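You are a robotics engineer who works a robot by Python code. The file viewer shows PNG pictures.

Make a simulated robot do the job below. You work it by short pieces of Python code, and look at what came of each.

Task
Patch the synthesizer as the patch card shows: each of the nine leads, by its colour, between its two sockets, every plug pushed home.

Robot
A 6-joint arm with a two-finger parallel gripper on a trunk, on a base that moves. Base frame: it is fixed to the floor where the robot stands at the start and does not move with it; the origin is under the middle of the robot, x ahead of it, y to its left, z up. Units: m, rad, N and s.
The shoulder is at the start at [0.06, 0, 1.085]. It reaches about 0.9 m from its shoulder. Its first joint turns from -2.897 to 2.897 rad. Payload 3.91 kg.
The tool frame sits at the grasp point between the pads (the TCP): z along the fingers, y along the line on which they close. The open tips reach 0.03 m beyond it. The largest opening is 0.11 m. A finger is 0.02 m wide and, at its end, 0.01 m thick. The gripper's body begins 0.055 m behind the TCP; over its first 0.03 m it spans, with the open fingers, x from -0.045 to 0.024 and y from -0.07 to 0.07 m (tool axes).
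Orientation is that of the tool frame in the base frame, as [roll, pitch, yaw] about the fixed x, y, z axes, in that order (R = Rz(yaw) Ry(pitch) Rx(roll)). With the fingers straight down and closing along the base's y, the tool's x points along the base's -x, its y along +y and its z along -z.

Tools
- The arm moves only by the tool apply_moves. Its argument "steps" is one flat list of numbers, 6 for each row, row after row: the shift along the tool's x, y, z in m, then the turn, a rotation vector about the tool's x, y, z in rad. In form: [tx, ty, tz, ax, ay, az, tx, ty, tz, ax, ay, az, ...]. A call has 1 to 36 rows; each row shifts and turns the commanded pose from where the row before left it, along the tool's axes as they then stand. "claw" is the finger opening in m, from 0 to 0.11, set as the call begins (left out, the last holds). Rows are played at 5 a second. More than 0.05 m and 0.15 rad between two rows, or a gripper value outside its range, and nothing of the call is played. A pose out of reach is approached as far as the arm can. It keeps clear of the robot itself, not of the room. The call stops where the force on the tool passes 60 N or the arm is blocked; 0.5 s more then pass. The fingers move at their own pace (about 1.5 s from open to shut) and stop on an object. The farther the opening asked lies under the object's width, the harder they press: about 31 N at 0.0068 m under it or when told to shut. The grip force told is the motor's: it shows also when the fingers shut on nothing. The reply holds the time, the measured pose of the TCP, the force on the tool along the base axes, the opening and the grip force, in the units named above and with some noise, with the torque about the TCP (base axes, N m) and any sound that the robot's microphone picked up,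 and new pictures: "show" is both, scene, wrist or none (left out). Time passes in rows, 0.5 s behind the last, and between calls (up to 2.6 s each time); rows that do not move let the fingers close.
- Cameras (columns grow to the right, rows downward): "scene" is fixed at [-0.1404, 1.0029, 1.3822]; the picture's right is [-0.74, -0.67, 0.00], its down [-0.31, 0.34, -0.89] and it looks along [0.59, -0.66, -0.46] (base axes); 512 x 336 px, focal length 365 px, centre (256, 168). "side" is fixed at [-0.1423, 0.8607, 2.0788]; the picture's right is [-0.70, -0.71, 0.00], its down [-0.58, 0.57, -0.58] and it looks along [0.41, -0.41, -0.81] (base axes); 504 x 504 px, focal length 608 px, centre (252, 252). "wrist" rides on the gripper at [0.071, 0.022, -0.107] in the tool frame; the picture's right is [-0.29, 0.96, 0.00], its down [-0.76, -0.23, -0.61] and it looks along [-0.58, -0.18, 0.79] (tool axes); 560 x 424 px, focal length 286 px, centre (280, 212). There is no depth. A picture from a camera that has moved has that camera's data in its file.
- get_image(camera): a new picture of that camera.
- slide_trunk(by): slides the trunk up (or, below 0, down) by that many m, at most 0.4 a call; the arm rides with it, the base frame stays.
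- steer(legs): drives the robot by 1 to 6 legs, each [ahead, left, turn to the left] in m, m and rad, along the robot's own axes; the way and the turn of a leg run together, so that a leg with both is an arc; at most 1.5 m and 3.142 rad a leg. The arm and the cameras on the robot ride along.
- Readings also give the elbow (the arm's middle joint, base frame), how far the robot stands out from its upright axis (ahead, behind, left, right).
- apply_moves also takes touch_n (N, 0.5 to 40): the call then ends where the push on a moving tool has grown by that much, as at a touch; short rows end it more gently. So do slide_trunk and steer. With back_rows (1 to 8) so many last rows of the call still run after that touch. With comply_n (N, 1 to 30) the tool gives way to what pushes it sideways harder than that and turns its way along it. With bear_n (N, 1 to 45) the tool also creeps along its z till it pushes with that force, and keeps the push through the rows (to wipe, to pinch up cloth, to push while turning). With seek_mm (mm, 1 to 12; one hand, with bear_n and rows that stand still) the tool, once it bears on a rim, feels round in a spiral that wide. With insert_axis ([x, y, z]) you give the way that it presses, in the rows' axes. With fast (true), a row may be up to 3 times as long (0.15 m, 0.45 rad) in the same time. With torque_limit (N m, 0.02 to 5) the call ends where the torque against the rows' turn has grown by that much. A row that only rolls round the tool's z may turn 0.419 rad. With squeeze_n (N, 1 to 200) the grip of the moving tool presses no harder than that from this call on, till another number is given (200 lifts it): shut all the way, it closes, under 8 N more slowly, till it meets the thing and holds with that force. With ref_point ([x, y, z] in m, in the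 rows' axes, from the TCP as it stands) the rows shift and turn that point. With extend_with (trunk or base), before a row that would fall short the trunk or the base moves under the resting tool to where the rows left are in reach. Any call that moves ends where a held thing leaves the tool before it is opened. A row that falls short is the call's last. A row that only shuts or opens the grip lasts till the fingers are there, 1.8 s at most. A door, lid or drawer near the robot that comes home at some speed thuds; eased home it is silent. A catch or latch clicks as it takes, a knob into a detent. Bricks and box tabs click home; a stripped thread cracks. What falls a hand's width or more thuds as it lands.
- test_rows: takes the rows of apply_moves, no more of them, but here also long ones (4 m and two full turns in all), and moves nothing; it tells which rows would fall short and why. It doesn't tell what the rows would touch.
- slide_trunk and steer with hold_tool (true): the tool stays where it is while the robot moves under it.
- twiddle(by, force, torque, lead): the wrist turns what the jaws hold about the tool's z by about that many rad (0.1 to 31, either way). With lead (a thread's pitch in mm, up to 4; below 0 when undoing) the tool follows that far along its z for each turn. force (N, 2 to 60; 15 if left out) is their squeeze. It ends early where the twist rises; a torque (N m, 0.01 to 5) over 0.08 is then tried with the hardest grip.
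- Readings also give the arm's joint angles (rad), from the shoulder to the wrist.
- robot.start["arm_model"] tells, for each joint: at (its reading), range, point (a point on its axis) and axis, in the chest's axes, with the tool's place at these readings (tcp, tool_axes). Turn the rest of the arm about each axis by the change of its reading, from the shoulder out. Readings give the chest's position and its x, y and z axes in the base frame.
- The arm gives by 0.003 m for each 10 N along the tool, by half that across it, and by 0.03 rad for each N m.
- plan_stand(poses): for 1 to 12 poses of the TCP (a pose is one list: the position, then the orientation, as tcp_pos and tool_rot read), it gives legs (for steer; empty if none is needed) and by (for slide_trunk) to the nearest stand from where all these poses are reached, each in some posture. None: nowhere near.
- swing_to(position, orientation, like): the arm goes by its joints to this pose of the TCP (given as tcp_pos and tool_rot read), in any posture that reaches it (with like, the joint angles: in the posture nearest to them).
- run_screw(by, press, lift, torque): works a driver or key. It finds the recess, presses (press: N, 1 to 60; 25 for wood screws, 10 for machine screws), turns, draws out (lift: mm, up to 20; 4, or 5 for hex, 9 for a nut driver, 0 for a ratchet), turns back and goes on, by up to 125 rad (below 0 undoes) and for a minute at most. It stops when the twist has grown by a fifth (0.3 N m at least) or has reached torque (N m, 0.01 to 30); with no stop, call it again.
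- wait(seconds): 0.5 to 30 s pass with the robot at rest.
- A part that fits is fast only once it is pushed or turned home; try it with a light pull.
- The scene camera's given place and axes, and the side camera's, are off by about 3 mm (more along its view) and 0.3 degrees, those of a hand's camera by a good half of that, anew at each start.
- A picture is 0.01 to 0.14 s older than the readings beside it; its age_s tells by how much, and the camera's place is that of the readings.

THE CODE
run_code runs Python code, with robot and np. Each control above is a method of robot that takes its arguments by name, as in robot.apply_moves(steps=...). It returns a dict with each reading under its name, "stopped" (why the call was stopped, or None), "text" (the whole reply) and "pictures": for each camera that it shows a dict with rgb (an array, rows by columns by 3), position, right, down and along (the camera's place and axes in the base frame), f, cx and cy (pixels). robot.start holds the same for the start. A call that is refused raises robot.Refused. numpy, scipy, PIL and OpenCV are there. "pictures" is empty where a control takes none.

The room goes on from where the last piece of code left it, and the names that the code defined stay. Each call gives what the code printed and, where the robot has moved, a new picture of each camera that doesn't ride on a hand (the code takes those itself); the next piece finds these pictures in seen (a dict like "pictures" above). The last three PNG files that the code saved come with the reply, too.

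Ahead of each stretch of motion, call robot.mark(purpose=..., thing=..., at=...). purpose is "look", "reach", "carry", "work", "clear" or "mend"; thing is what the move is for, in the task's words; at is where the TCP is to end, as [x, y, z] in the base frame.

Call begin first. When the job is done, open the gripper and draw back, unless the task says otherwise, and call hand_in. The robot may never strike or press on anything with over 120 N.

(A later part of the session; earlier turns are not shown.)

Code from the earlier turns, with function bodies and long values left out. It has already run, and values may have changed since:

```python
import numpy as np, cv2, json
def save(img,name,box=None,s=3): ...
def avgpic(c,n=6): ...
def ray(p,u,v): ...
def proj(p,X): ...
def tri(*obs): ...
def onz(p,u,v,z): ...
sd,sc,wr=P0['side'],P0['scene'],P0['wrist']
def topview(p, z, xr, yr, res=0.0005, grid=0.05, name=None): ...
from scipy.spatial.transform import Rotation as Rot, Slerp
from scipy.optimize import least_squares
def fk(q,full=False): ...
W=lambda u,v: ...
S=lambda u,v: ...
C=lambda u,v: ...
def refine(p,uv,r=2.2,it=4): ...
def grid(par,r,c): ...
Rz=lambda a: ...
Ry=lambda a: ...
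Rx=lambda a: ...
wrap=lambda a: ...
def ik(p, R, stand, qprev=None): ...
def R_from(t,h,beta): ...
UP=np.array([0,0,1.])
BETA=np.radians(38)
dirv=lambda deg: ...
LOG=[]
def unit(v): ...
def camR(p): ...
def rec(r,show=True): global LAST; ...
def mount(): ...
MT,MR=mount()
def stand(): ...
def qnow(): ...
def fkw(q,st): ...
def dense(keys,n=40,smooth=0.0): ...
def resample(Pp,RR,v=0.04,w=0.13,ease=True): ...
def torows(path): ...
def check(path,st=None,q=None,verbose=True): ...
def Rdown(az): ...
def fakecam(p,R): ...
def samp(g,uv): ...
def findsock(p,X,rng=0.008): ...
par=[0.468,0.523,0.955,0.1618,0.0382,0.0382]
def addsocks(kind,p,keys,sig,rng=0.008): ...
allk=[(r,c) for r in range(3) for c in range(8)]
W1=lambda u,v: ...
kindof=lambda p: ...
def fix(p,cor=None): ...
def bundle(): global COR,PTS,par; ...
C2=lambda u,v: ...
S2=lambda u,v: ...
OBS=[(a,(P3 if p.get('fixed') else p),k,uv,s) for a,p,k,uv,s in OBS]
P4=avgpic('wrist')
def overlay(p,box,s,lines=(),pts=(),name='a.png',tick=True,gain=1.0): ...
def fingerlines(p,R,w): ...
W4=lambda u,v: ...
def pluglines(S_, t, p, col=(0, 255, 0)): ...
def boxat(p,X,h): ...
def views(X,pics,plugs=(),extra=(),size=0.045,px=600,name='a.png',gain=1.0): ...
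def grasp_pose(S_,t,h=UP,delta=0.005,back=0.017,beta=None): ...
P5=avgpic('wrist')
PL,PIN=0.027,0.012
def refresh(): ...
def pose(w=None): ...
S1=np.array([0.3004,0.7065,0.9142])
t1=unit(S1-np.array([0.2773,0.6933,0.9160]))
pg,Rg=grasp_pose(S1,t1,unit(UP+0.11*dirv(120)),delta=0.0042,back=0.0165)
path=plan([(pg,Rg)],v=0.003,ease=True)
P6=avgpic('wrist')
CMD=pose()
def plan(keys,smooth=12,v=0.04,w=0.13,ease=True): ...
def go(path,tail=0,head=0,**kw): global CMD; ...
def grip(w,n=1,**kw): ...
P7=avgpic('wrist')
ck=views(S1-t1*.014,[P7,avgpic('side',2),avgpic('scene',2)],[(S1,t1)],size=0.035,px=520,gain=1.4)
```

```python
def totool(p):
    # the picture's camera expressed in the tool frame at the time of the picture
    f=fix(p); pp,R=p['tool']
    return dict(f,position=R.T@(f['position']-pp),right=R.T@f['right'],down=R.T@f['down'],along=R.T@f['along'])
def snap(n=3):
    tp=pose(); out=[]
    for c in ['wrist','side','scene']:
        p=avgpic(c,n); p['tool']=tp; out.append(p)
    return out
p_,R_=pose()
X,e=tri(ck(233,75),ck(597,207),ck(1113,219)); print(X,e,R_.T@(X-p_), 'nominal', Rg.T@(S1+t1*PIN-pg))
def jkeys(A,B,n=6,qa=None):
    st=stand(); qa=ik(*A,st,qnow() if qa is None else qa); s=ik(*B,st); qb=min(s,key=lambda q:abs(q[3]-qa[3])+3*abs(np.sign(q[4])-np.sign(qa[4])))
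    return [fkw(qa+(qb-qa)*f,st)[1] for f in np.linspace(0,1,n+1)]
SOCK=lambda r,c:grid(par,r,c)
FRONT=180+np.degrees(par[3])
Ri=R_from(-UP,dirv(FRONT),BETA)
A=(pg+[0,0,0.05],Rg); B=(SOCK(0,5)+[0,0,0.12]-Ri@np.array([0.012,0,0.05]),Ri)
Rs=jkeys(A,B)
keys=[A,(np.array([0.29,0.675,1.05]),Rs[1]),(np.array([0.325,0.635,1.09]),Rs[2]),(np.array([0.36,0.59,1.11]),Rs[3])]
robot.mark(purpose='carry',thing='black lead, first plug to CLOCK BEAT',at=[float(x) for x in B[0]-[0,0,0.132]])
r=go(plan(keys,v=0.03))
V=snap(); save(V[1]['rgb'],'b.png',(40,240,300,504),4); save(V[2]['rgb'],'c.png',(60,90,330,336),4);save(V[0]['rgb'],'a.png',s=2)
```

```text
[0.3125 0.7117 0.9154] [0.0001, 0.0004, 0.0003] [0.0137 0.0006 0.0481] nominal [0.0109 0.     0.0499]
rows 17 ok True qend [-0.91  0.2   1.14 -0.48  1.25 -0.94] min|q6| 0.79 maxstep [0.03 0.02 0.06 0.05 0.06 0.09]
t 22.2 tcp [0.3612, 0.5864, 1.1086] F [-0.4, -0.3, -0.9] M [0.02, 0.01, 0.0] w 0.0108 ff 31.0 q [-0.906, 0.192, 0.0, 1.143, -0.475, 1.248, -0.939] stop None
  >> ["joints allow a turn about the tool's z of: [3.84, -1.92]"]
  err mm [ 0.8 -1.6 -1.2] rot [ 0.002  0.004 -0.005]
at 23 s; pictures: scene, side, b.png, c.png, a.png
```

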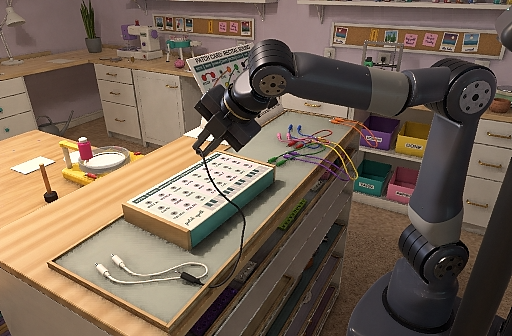

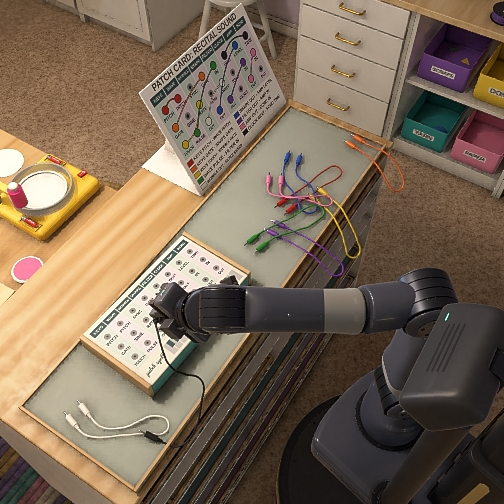

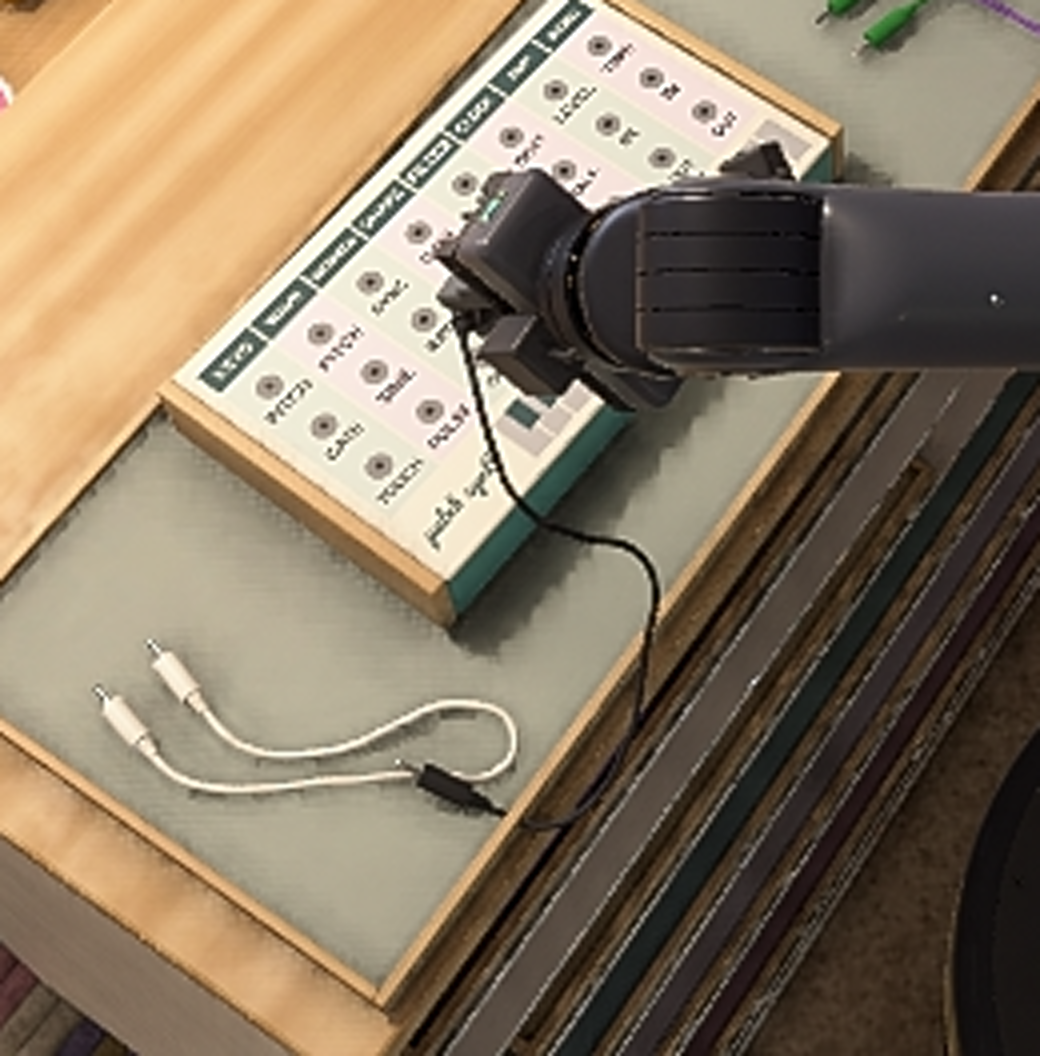

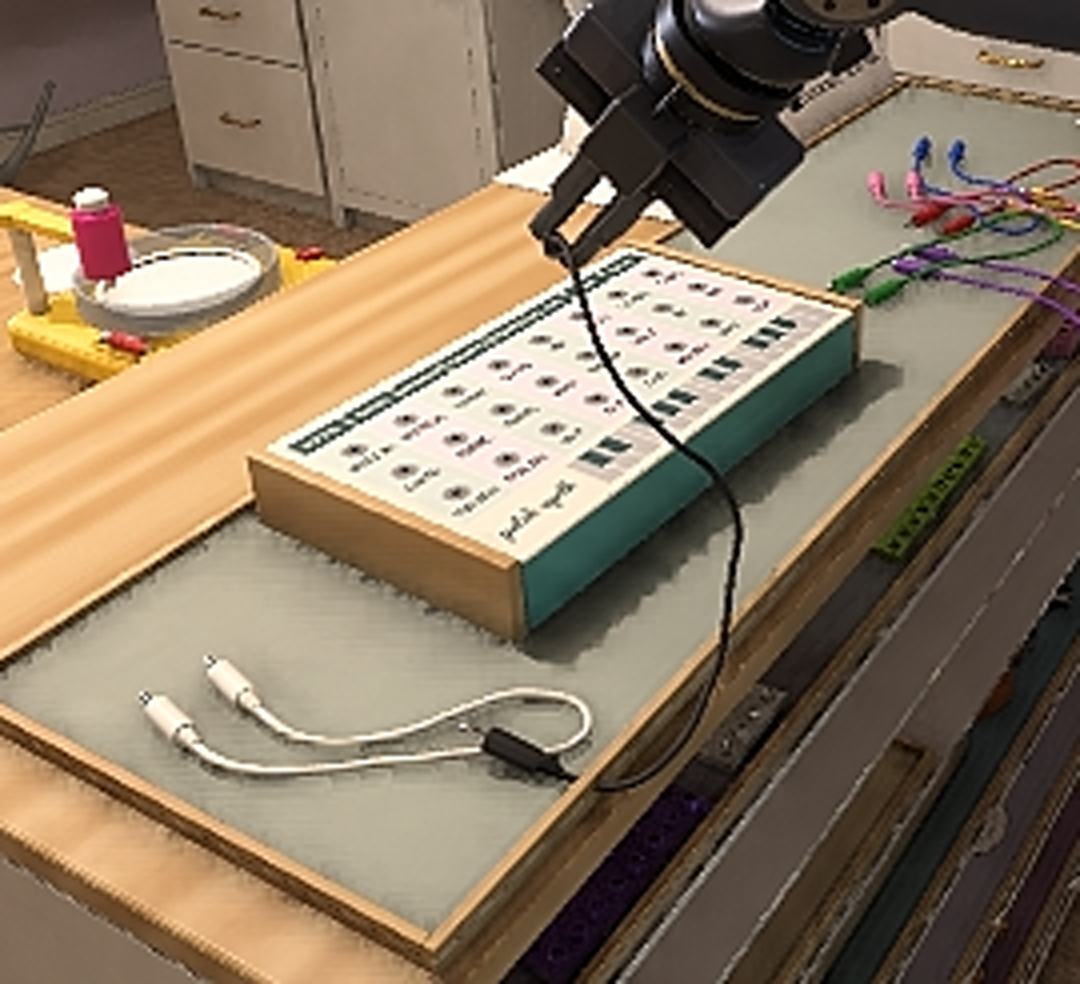

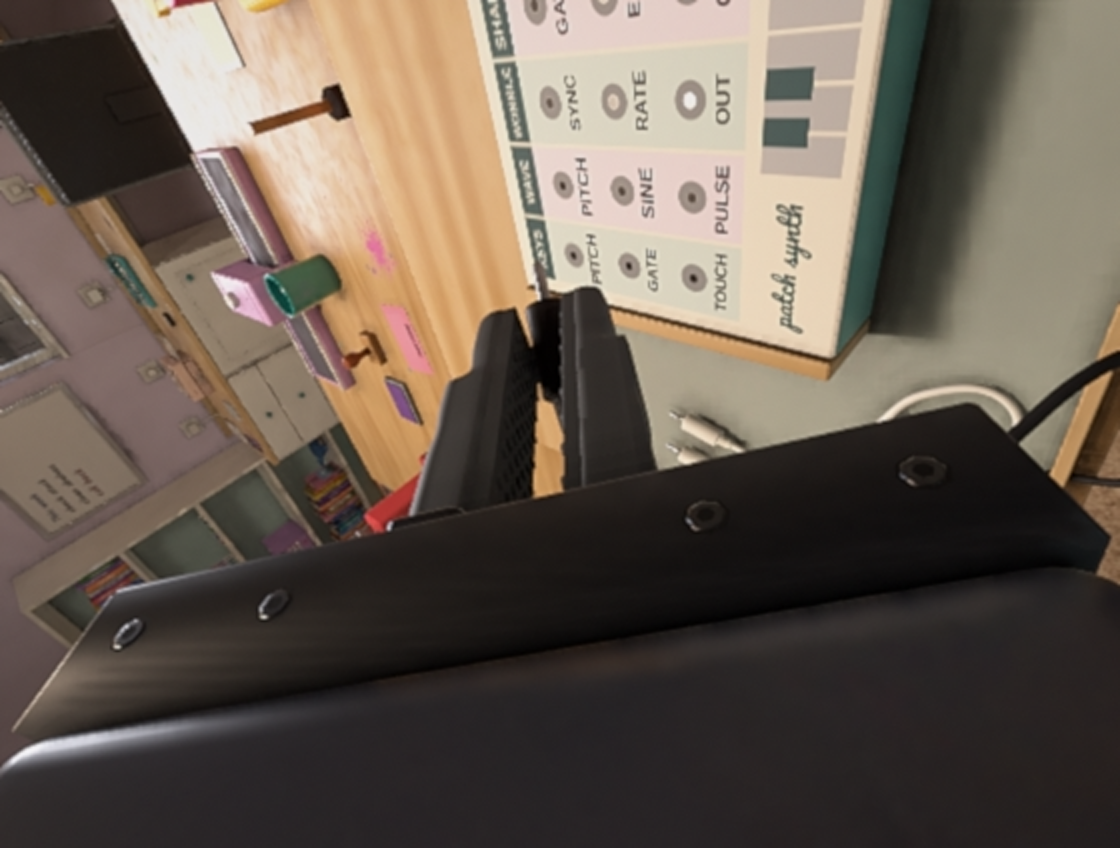

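```python
print(np.round(findsock(fix(V[0]),SOCK(2,1),0.003)[0]-proj(fix(V[0]),SOCK(2,1)),2))
addsocks('wrist',fix(V[0]),[(r_,c_) for r_ in range(3) for c_ in range(3)],0.25,0.003)
OBS=[(a,(V[0] if p.get('fixed') else p),k,uv,s) for a,p,k,uv,s in OBS]
keys=[(np.array([0.345,0.50,1.11]),Rs[4]),(np.array([0.345,0.42,1.11]),Rs[5]),(np.array([0.40,0.43,1.09]),Ri)]
r=go(plan(keys,v=0.03))
V=snap(); save(V[1]['rgb'],'b.png',(80,200,340,464),4); save(V[2]['rgb'],'c.png',(100,70,370,336),4);save(V[0]['rgb'],'a.png',s=2)
```

```text
[-0.09 -0.76]
wrist [((0, 0), [-0.1, -0.5], 49), ((0, 1), [-0.2, -0.8], 55), ((0, 2), [-0.2, -1.1], 53), ((1, 0), [-0.2, -0.5], 53), ((1, 1), [-0.1, -0.7], 59), ((1, 2), [-0.0, -1.1], 55), ((2, 0), [-0.1, -0.5], 55), ((2, 1), [-0.1, -0.8], 62), ((2, 2), [0.1, -1.1], 56)]
rows 15 ok True qend [-0.48  0.02  1.35 -0.21  1.14  0.34] min|q6| 1.14 maxstep [0.05 0.04 0.04 0.03 0.02 0.11]
t 25.9 tcp [0.3986, 0.4304, 1.0862] F [-7.4, 10.1, -7.2] M [0.13, 0.11, 0.29] w 0.0108 ff 31.1 q [-0.468, 0.023, 0.0, 1.354, -0.192, 1.145, 0.328] stop None
  >> ["joints allow a turn about the tool's z of: [2.618, -3.316]"]
  err mm [-1.4  0.3 -3.5] rot [0.003 0.015 0.006]
at 26 s; pictures: scene, side, b.png, c.png, a.png
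```

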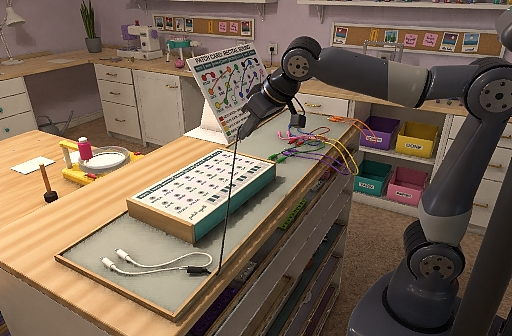

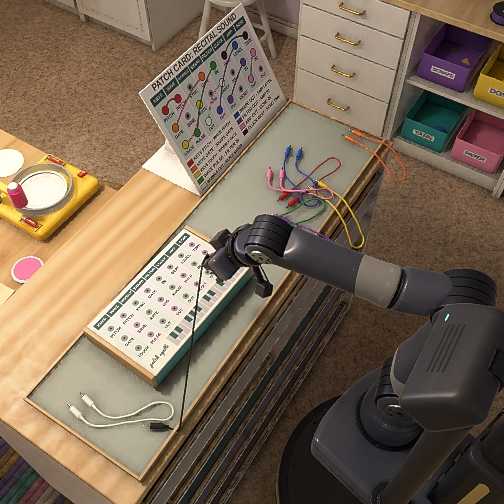

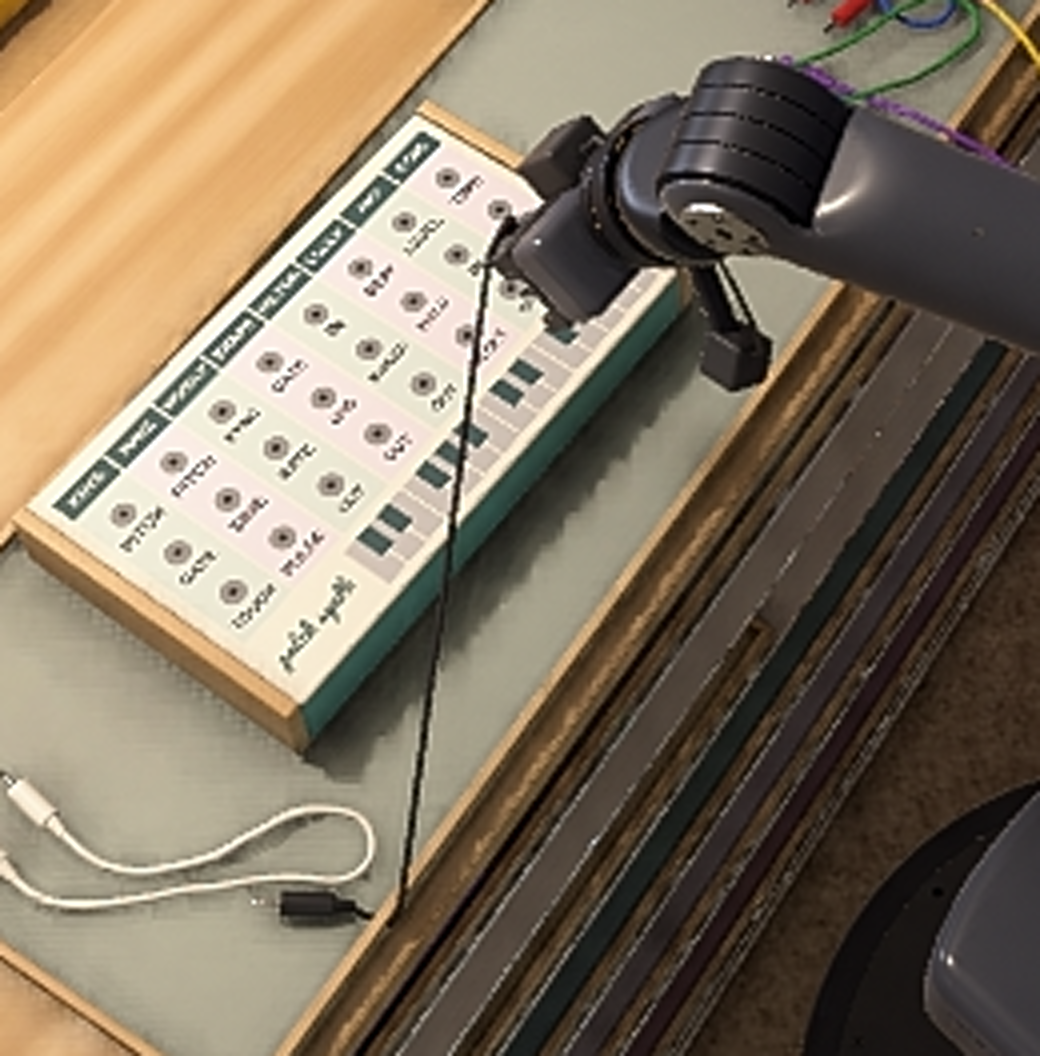

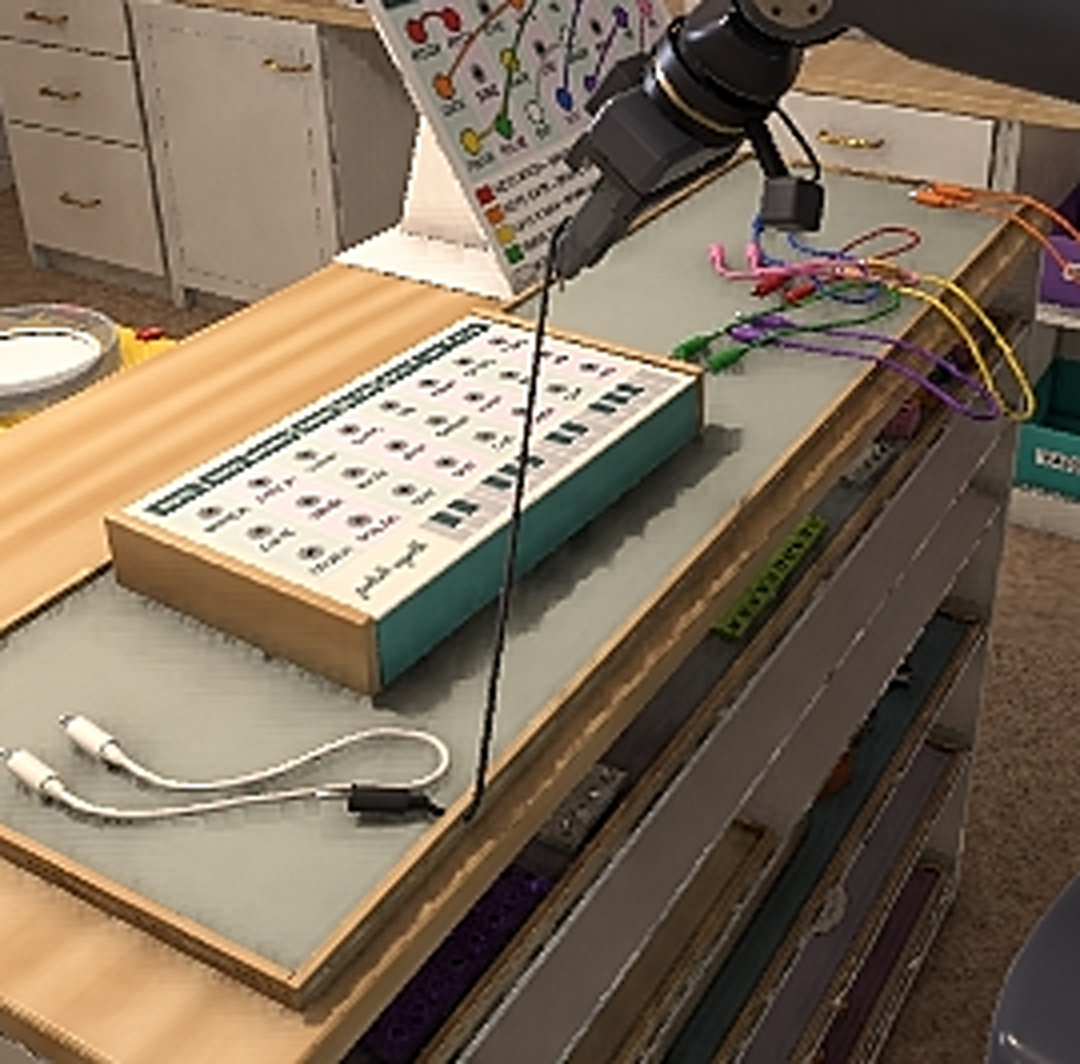

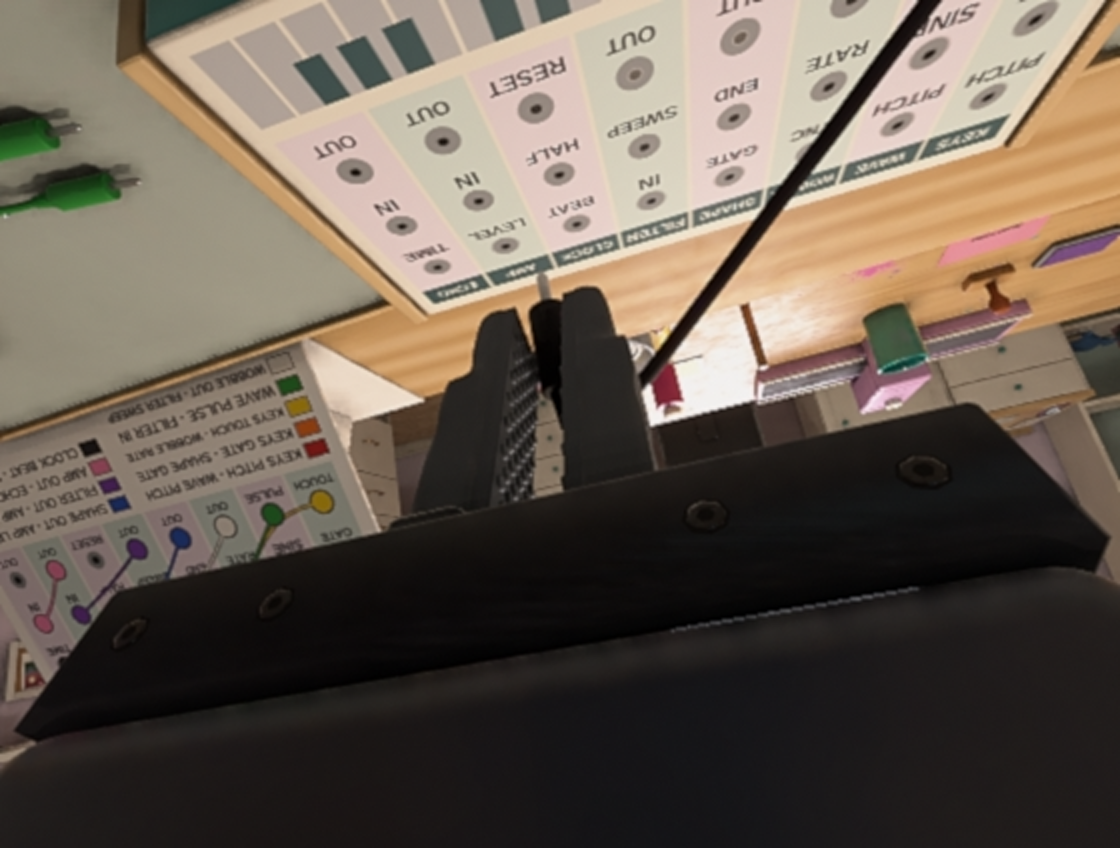

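```python
par0=list(par)
def fitsynth(pics,keys,guess=None,rng=0.006,minsc=25):
    g=list(guess or par); O=[]
    for p,ks in zip(pics,keys):
        f=fix(p)
        for k in ks:
            uv,s=findsock(f,grid(g,*k),rng)
            if s>minsc: O.append((f,k,uv))
    f_=least_squares(lambda x:np.concatenate([proj(f,grid([x[0],x[1],g[2],x[2],g[4],g[5]],*k))-uv for f,k,uv in O]),[g[0],g[1],g[3]],loss='soft_l1',f_scale=0.3,x_scale=0.001)
    print(len(O),'rms',np.std(f_.fun).round(2),f_.x)
    return [f_.x[0],f_.x[1],g[2],f_.x[2],g[4],g[5]]
a=onz(fix(V[1]),80+123/4,200+513/4,par[2]); b=onz(fix(V[1]),80+447/4,200+177/4,par[2]); print(a-SOCK(0,0),b-SOCK(0,7))
g=list(par); g[0]+=((a-SOCK(0,0))[0]+(b-SOCK(0,7))[0])/2; g[1]+=((a-SOCK(0,0))[1]+(b-SOCK(0,7))[1])/2
par=fitsynth([V[1]],[[(r_,c_) for r_ in range(3) for c_ in range(5)]],g)
print(np.array(par)-par0)
V=snap(6)
ck=views(np.array([0.245,0.69,0.912]),[V[1],V[2]],size=0.05,px=750,gain=1.3,name='a.png')
ck0=views(np.array([0.245,0.70,0.912]),[sd,sc],size=0.05,px=750,gain=1.3,name='b.png')
ck1=views(np.array([0.245,0.71,0.912]),[P4,P5],size=0.04,px=750,gain=1.3,name='c.png')
```

```text
[ 0.0115 -0.0169 -0.    ] [ 0.0118 -0.0168 -0.    ]
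15 rms 0.06 [0.4792 0.5079 0.1649]
[ 0.0106 -0.0167  0.      0.0021  0.      0.    ]
at 26 s; pictures: a.png, b.png, c.png
```

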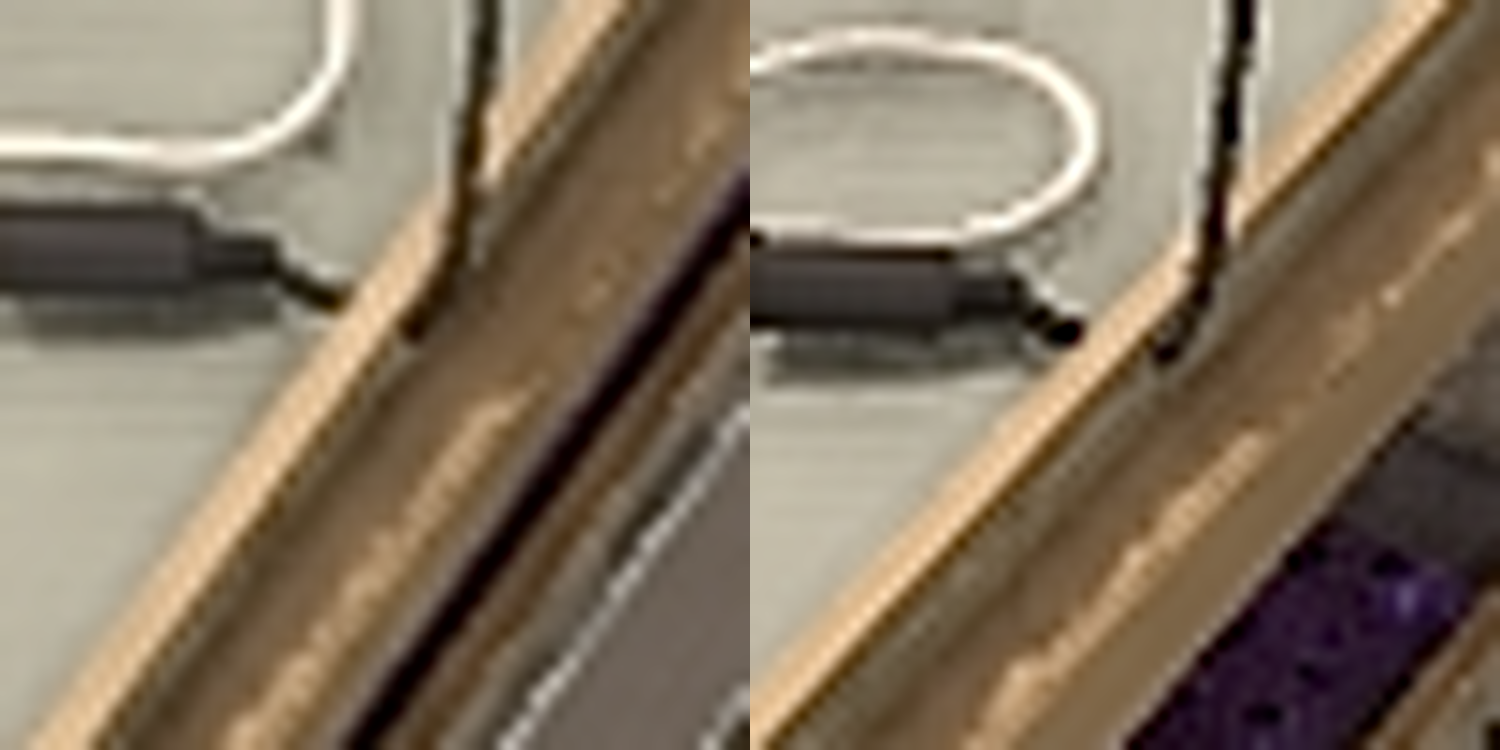

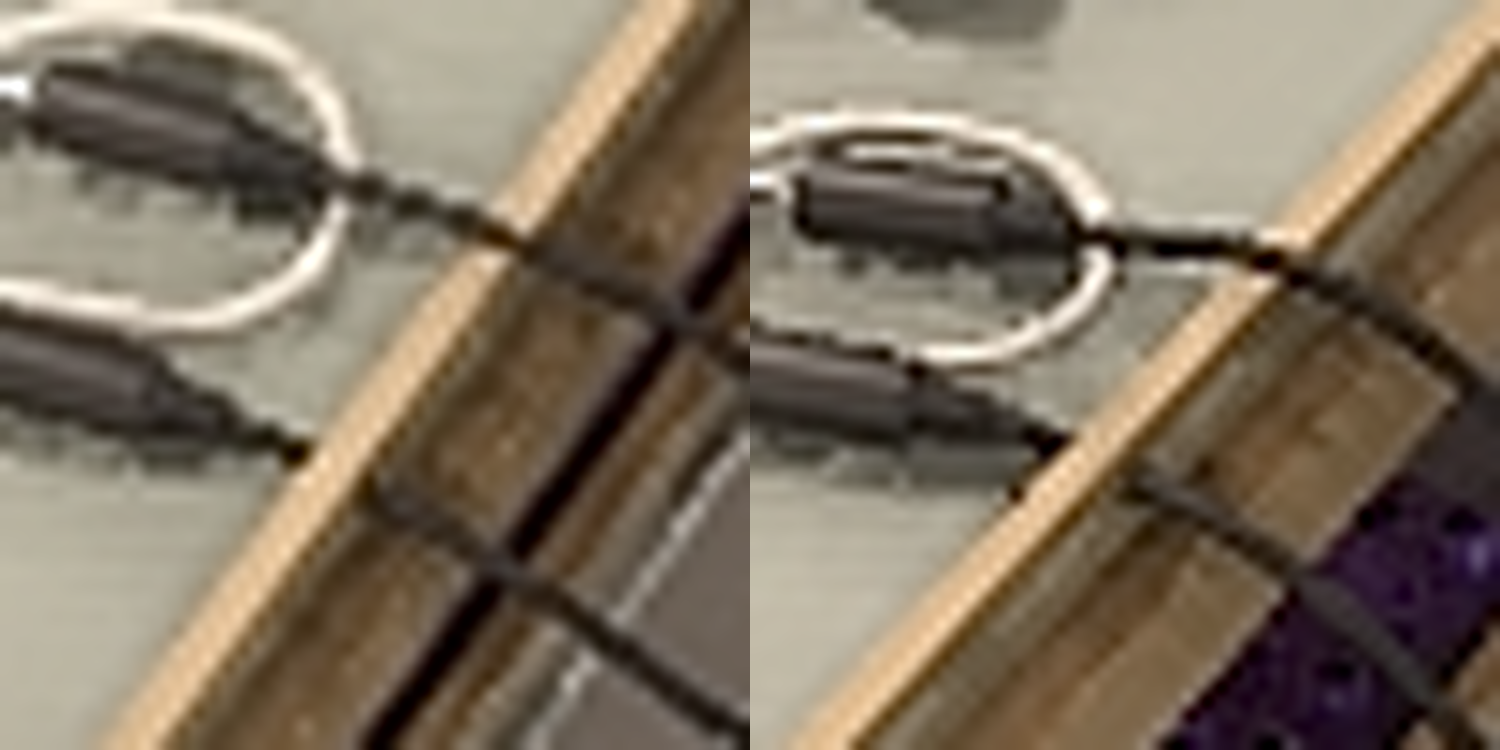

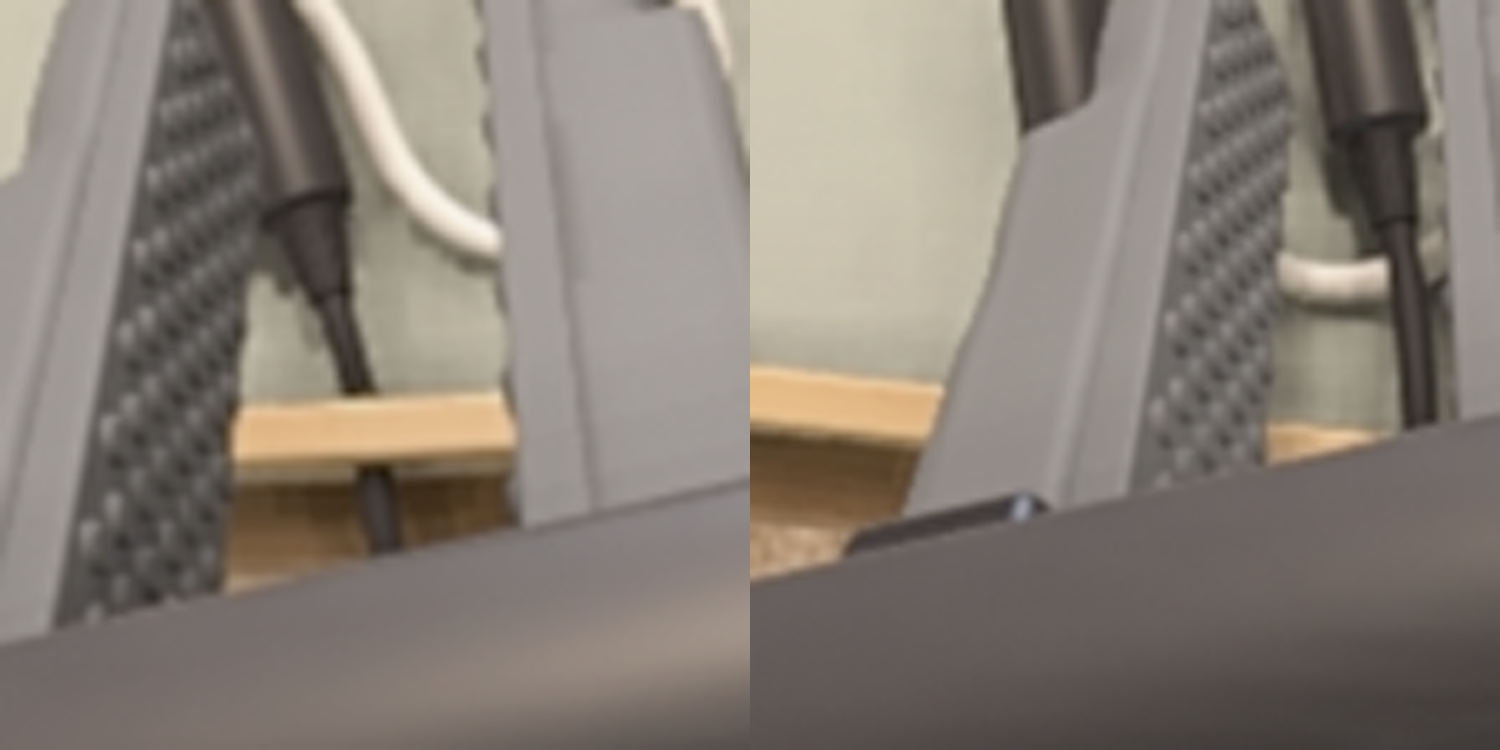

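```python
CMD=(CMD[0],CMD[1])
R2=R_from(-UP,dirv(205),BETA)
keys=[(np.array([0.30,0.54,1.08]),Ri),(np.array([0.14,0.68,1.0]),R2)]
robot.mark(purpose='mend',thing='black lead, caught in the tray rim',at=[0.14,0.68,1.0])
r=go(plan(keys,v=0.03),tail=1)
V=snap(); save(V[0]['rgb'],'b.png',s=2)
ck=views(np.array([0.245,0.69,0.912]),V,size=0.04,px=520,gain=1.3,name='a.png')
```

```text
rows 14 ok True qend [-1.49  0.16  1.48 -0.61  1.21  1.19] min|q6| 1.15 maxstep [0.1  0.03 0.02 0.06 0.03 0.1 ]
t 29.2 tcp [0.141, 0.681, 0.9989] F [-0.4, -0.1, -0.6] M [0.04, 0.05, 0.01] w 0.0108 ff 30.7 q [-1.484, 0.168, 0.0, 1.468, -0.606, 1.21, 1.187] stop None
  >> ["joints allow a turn about the tool's z of: [1.745, -4.189]"]
  err mm [1.2 0.9 0.7] rot [-0.003  0.003 -0.004]
at 30 s; pictures: scene, side, b.png, a.png
```

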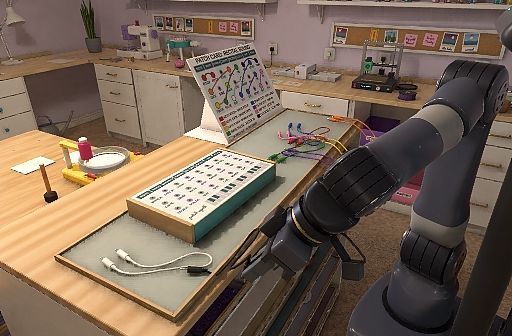

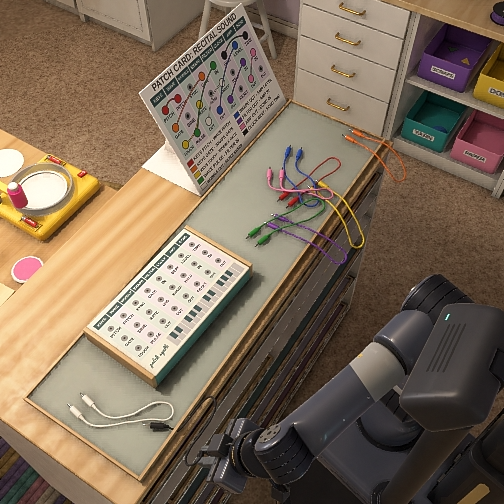

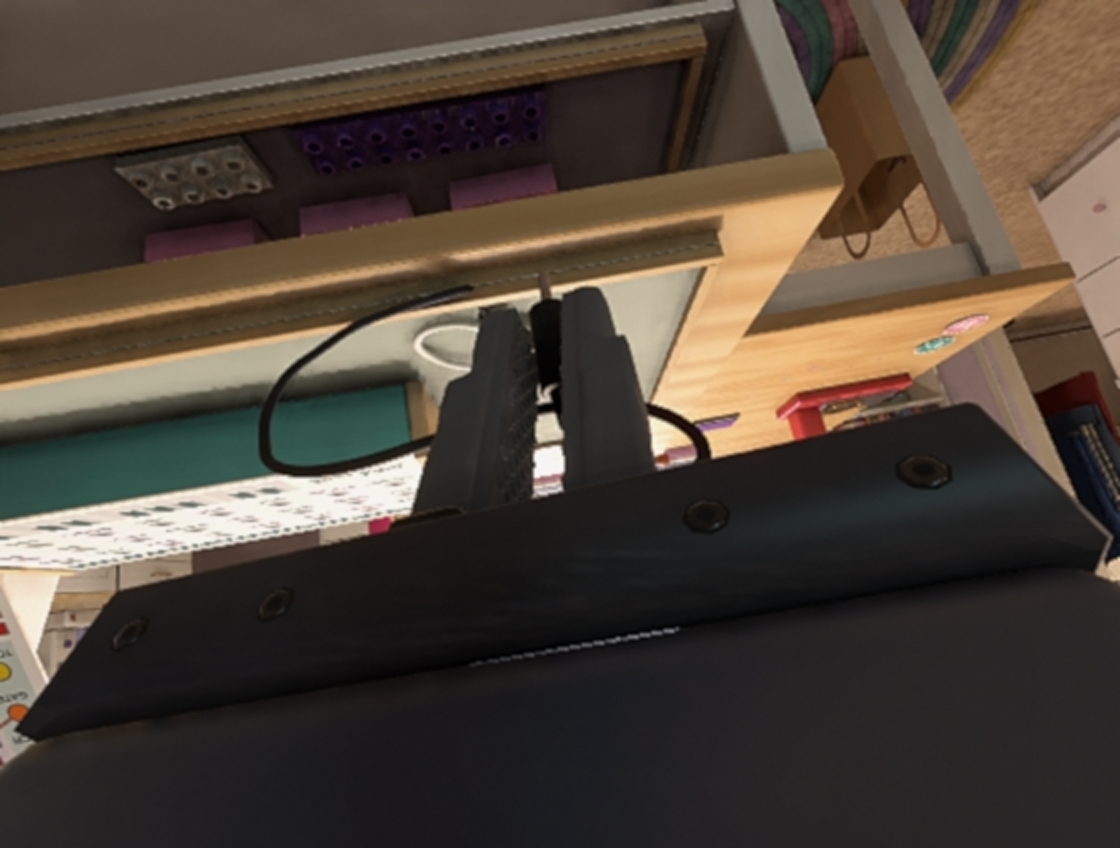

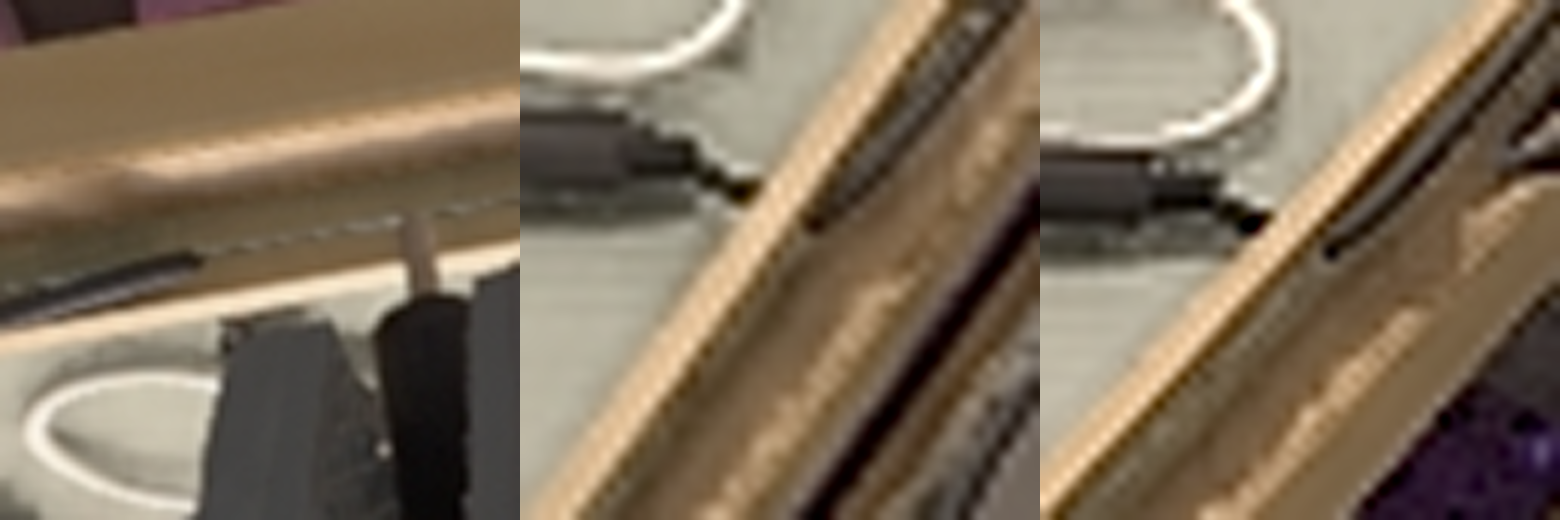

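```python
SN,e=tri(ck(195,261),ck(812,222),ck(1330,254)); print(SN,e)
par=fitsynth([V[1]],[allk]); print(np.array(par)-par0)
tp=unit(dirv(172)+[0,0,-0.08])
Rp=R_from(tp,unit(UP+0.5*dirv(262)),BETA)
REAR=np.array([-0.0061,0,0.0269])-0.02*np.array([np.sin(BETA),0,np.cos(BETA)])
pp=SN+tp*0.335-Rp@REAR
print(pp)
path=plan([(pp,Rp)],v=0.03); check(path)
print(robot.test_rows(steps=[float(x) for x in torows(path).ravel()])['text'])
robot.mark(purpose='mend',thing='black lead, caught in the tray rim',at=[float(x) for x in pp])
r=go(path)
V=snap(); save(V[0]['rgb'],'b.png',s=1.5)
ck=views(SN,V[1:],size=0.04,px=520,gain=1.3,name='a.png')
```

```text
[0.2482 0.6817 0.9083] [0.0012, 0.0006, 0.0007]
24 rms 0.07 [0.4792 0.508  0.1652]
[ 0.0106 -0.0166  0.      0.0023  0.      0.    ]
[-0.0879  0.7193  0.9004]
rows 13 ok True qend [-1.42  0.34  1.69  1.05  1.03  0.77] min|q6| 1.03 maxstep [0.01 0.03 0.04 0.16 0.03 0.08]
every row is in reach
rows 13 ok True qend [-1.42  0.34  1.69  1.05  1.03  0.77] min|q6| 1.03 maxstep [0.01 0.03 0.04 0.16 0.03 0.08]
t 32.6 tcp [-0.0874, 0.7196, 0.9046] F [1.2, -0.7, -0.5] M [0.05, 0.03, 0.01] w 0.0108 ff 30.8 q [-1.412, 0.339, 0.0, 1.688, 1.056, 1.042, 0.777] stop None
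  >> ["joints allow a turn about the tool's z of: [2.094, -3.665]"]
  err mm [1.  0.8 3.5] rot [ 0.001  0.009 -0.002]
at 33 s; pictures: scene, side, b.png, a.png
```

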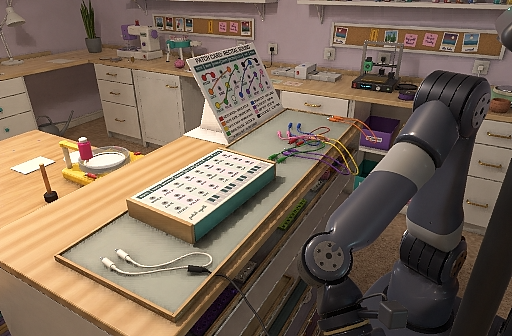

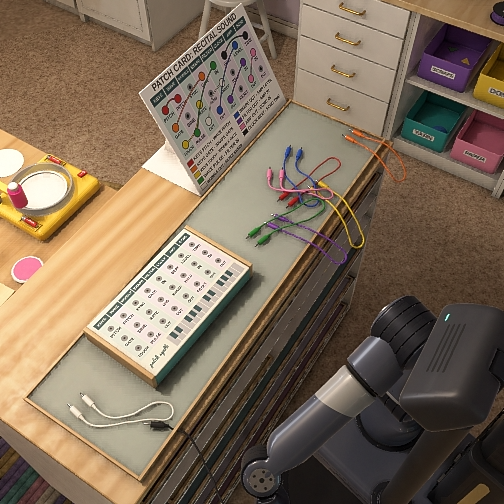

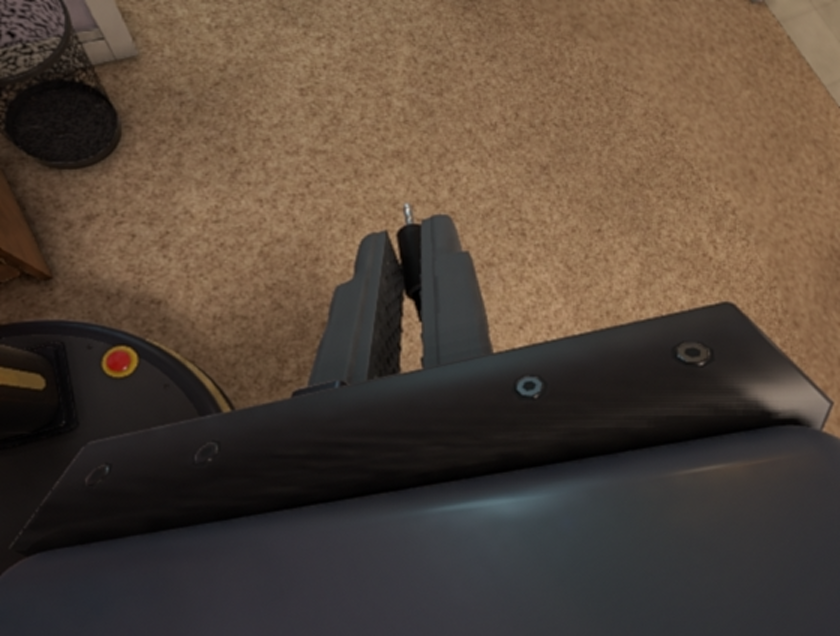

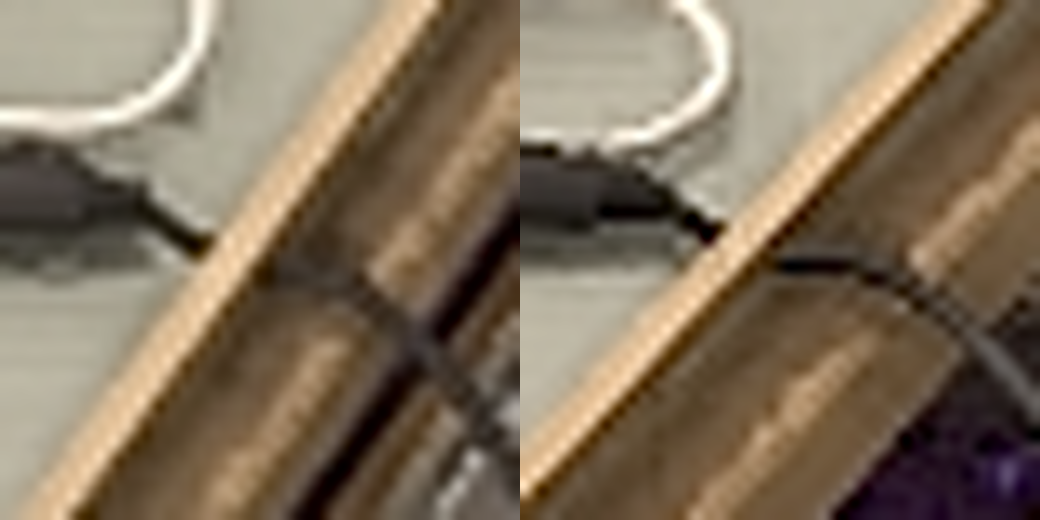

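```python
r=go(plan([(CMD[0]+tp*0.035,Rp)],v=0.002,ease=False),touch_n=9)
V=snap()
ck=views(SN,V[1:],size=0.04,px=620,gain=1.3,name='a.png')
par=fitsynth([V[1]],[allk]); print(np.array(par)-par0)
```

```text
rows 18 ok True qend [-1.51  0.35  1.69  1.07  0.96  0.81] min|q6| 0.96 maxstep [0.01 0.   0.01 0.   0.01 0.  ]
t 35.2 tcp [-0.1018, 0.7213, 0.9013] F [5.4, -1.4, 0.9] M [-0.02, -0.09, -0.06] w 0.0108 ff 30.8 q [-1.452, 0.337, 0.0, 1.693, 1.056, 1.0, 0.799] stop stopped in row 11: the force on the tool changed by as much as was asked; the commanded pose now lies on the row's line, as far along as the tool got
  >> ["joints allow a turn about the tool's z of: [2.094, -3.665]", "stopped in row 11: the force on the tool changed by as much as was asked; the commanded pose now lies on the row's line, as far along as the tool got"]
  err mm [21.4 -3.7  2.8] rot [-0.001  0.002 -0.007]
24 rms 0.08 [0.4792 0.508  0.1652]
[ 0.0106 -0.0166  0.      0.0024  0.      0.    ]
at 35 s; pictures: scene, side, a.png
```

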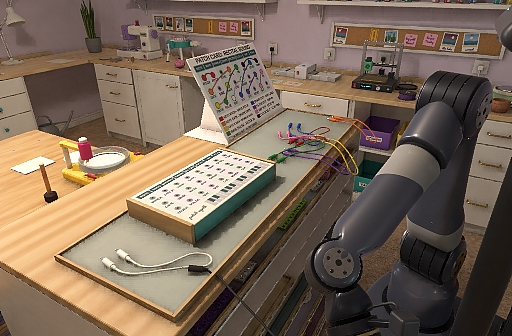

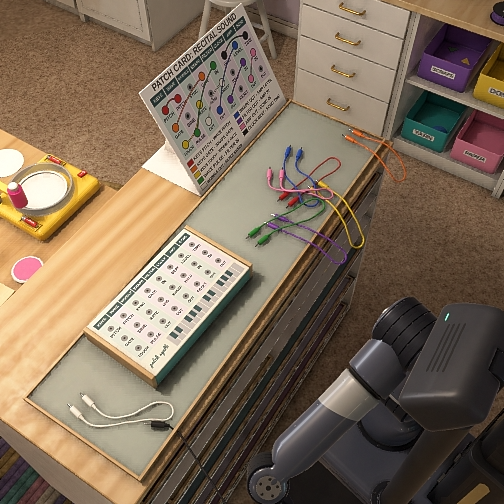

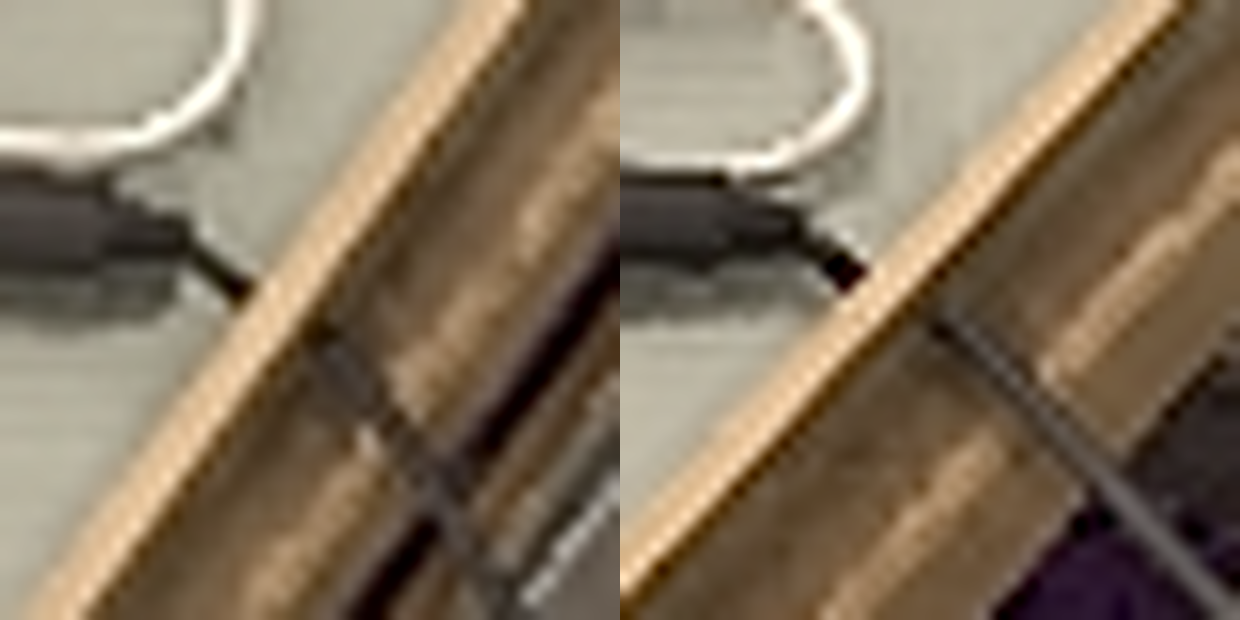

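```python
r=go(plan([(CMD[0]+tp*0.012,Rp)],v=0.0015,ease=False),touch_n=20)
V=snap()
ck=views(SN,V[1:],size=0.04,px=620,gain=1.3,name='a.png')
par=fitsynth([V[1]],[allk],rng=0.01); print(np.array(par)-par0)
save(V[0]['rgb'],'b.png',(220,110,330,230),6)
```

```text
rows 9 ok True qend [-1.48  0.34  1.69  1.06  0.98  0.8 ] min|q6| 0.98 maxstep [0. 0. 0. 0. 0. 0.]
t 37.5 tcp [-0.1075, 0.7216, 0.9016] F [15.1, -2.4, 0.5] M [-0.06, -0.31, -0.12] w 0.0108 ff 31.1 q [-1.473, 0.337, 0.0, 1.691, 1.051, 0.986, 0.813] stop None
  >> ["joints allow a turn about the tool's z of: [2.094, -3.665]"]
  err mm [ 5.  -1.   2.1] rot [-0.002 -0.004 -0.007]
24 rms 0.08 [0.4782 0.5081 0.166 ]
[ 0.0096 -0.0166  0.      0.0032  0.      0.    ]
at 38 s; pictures: scene, side, a.png, b.png
```

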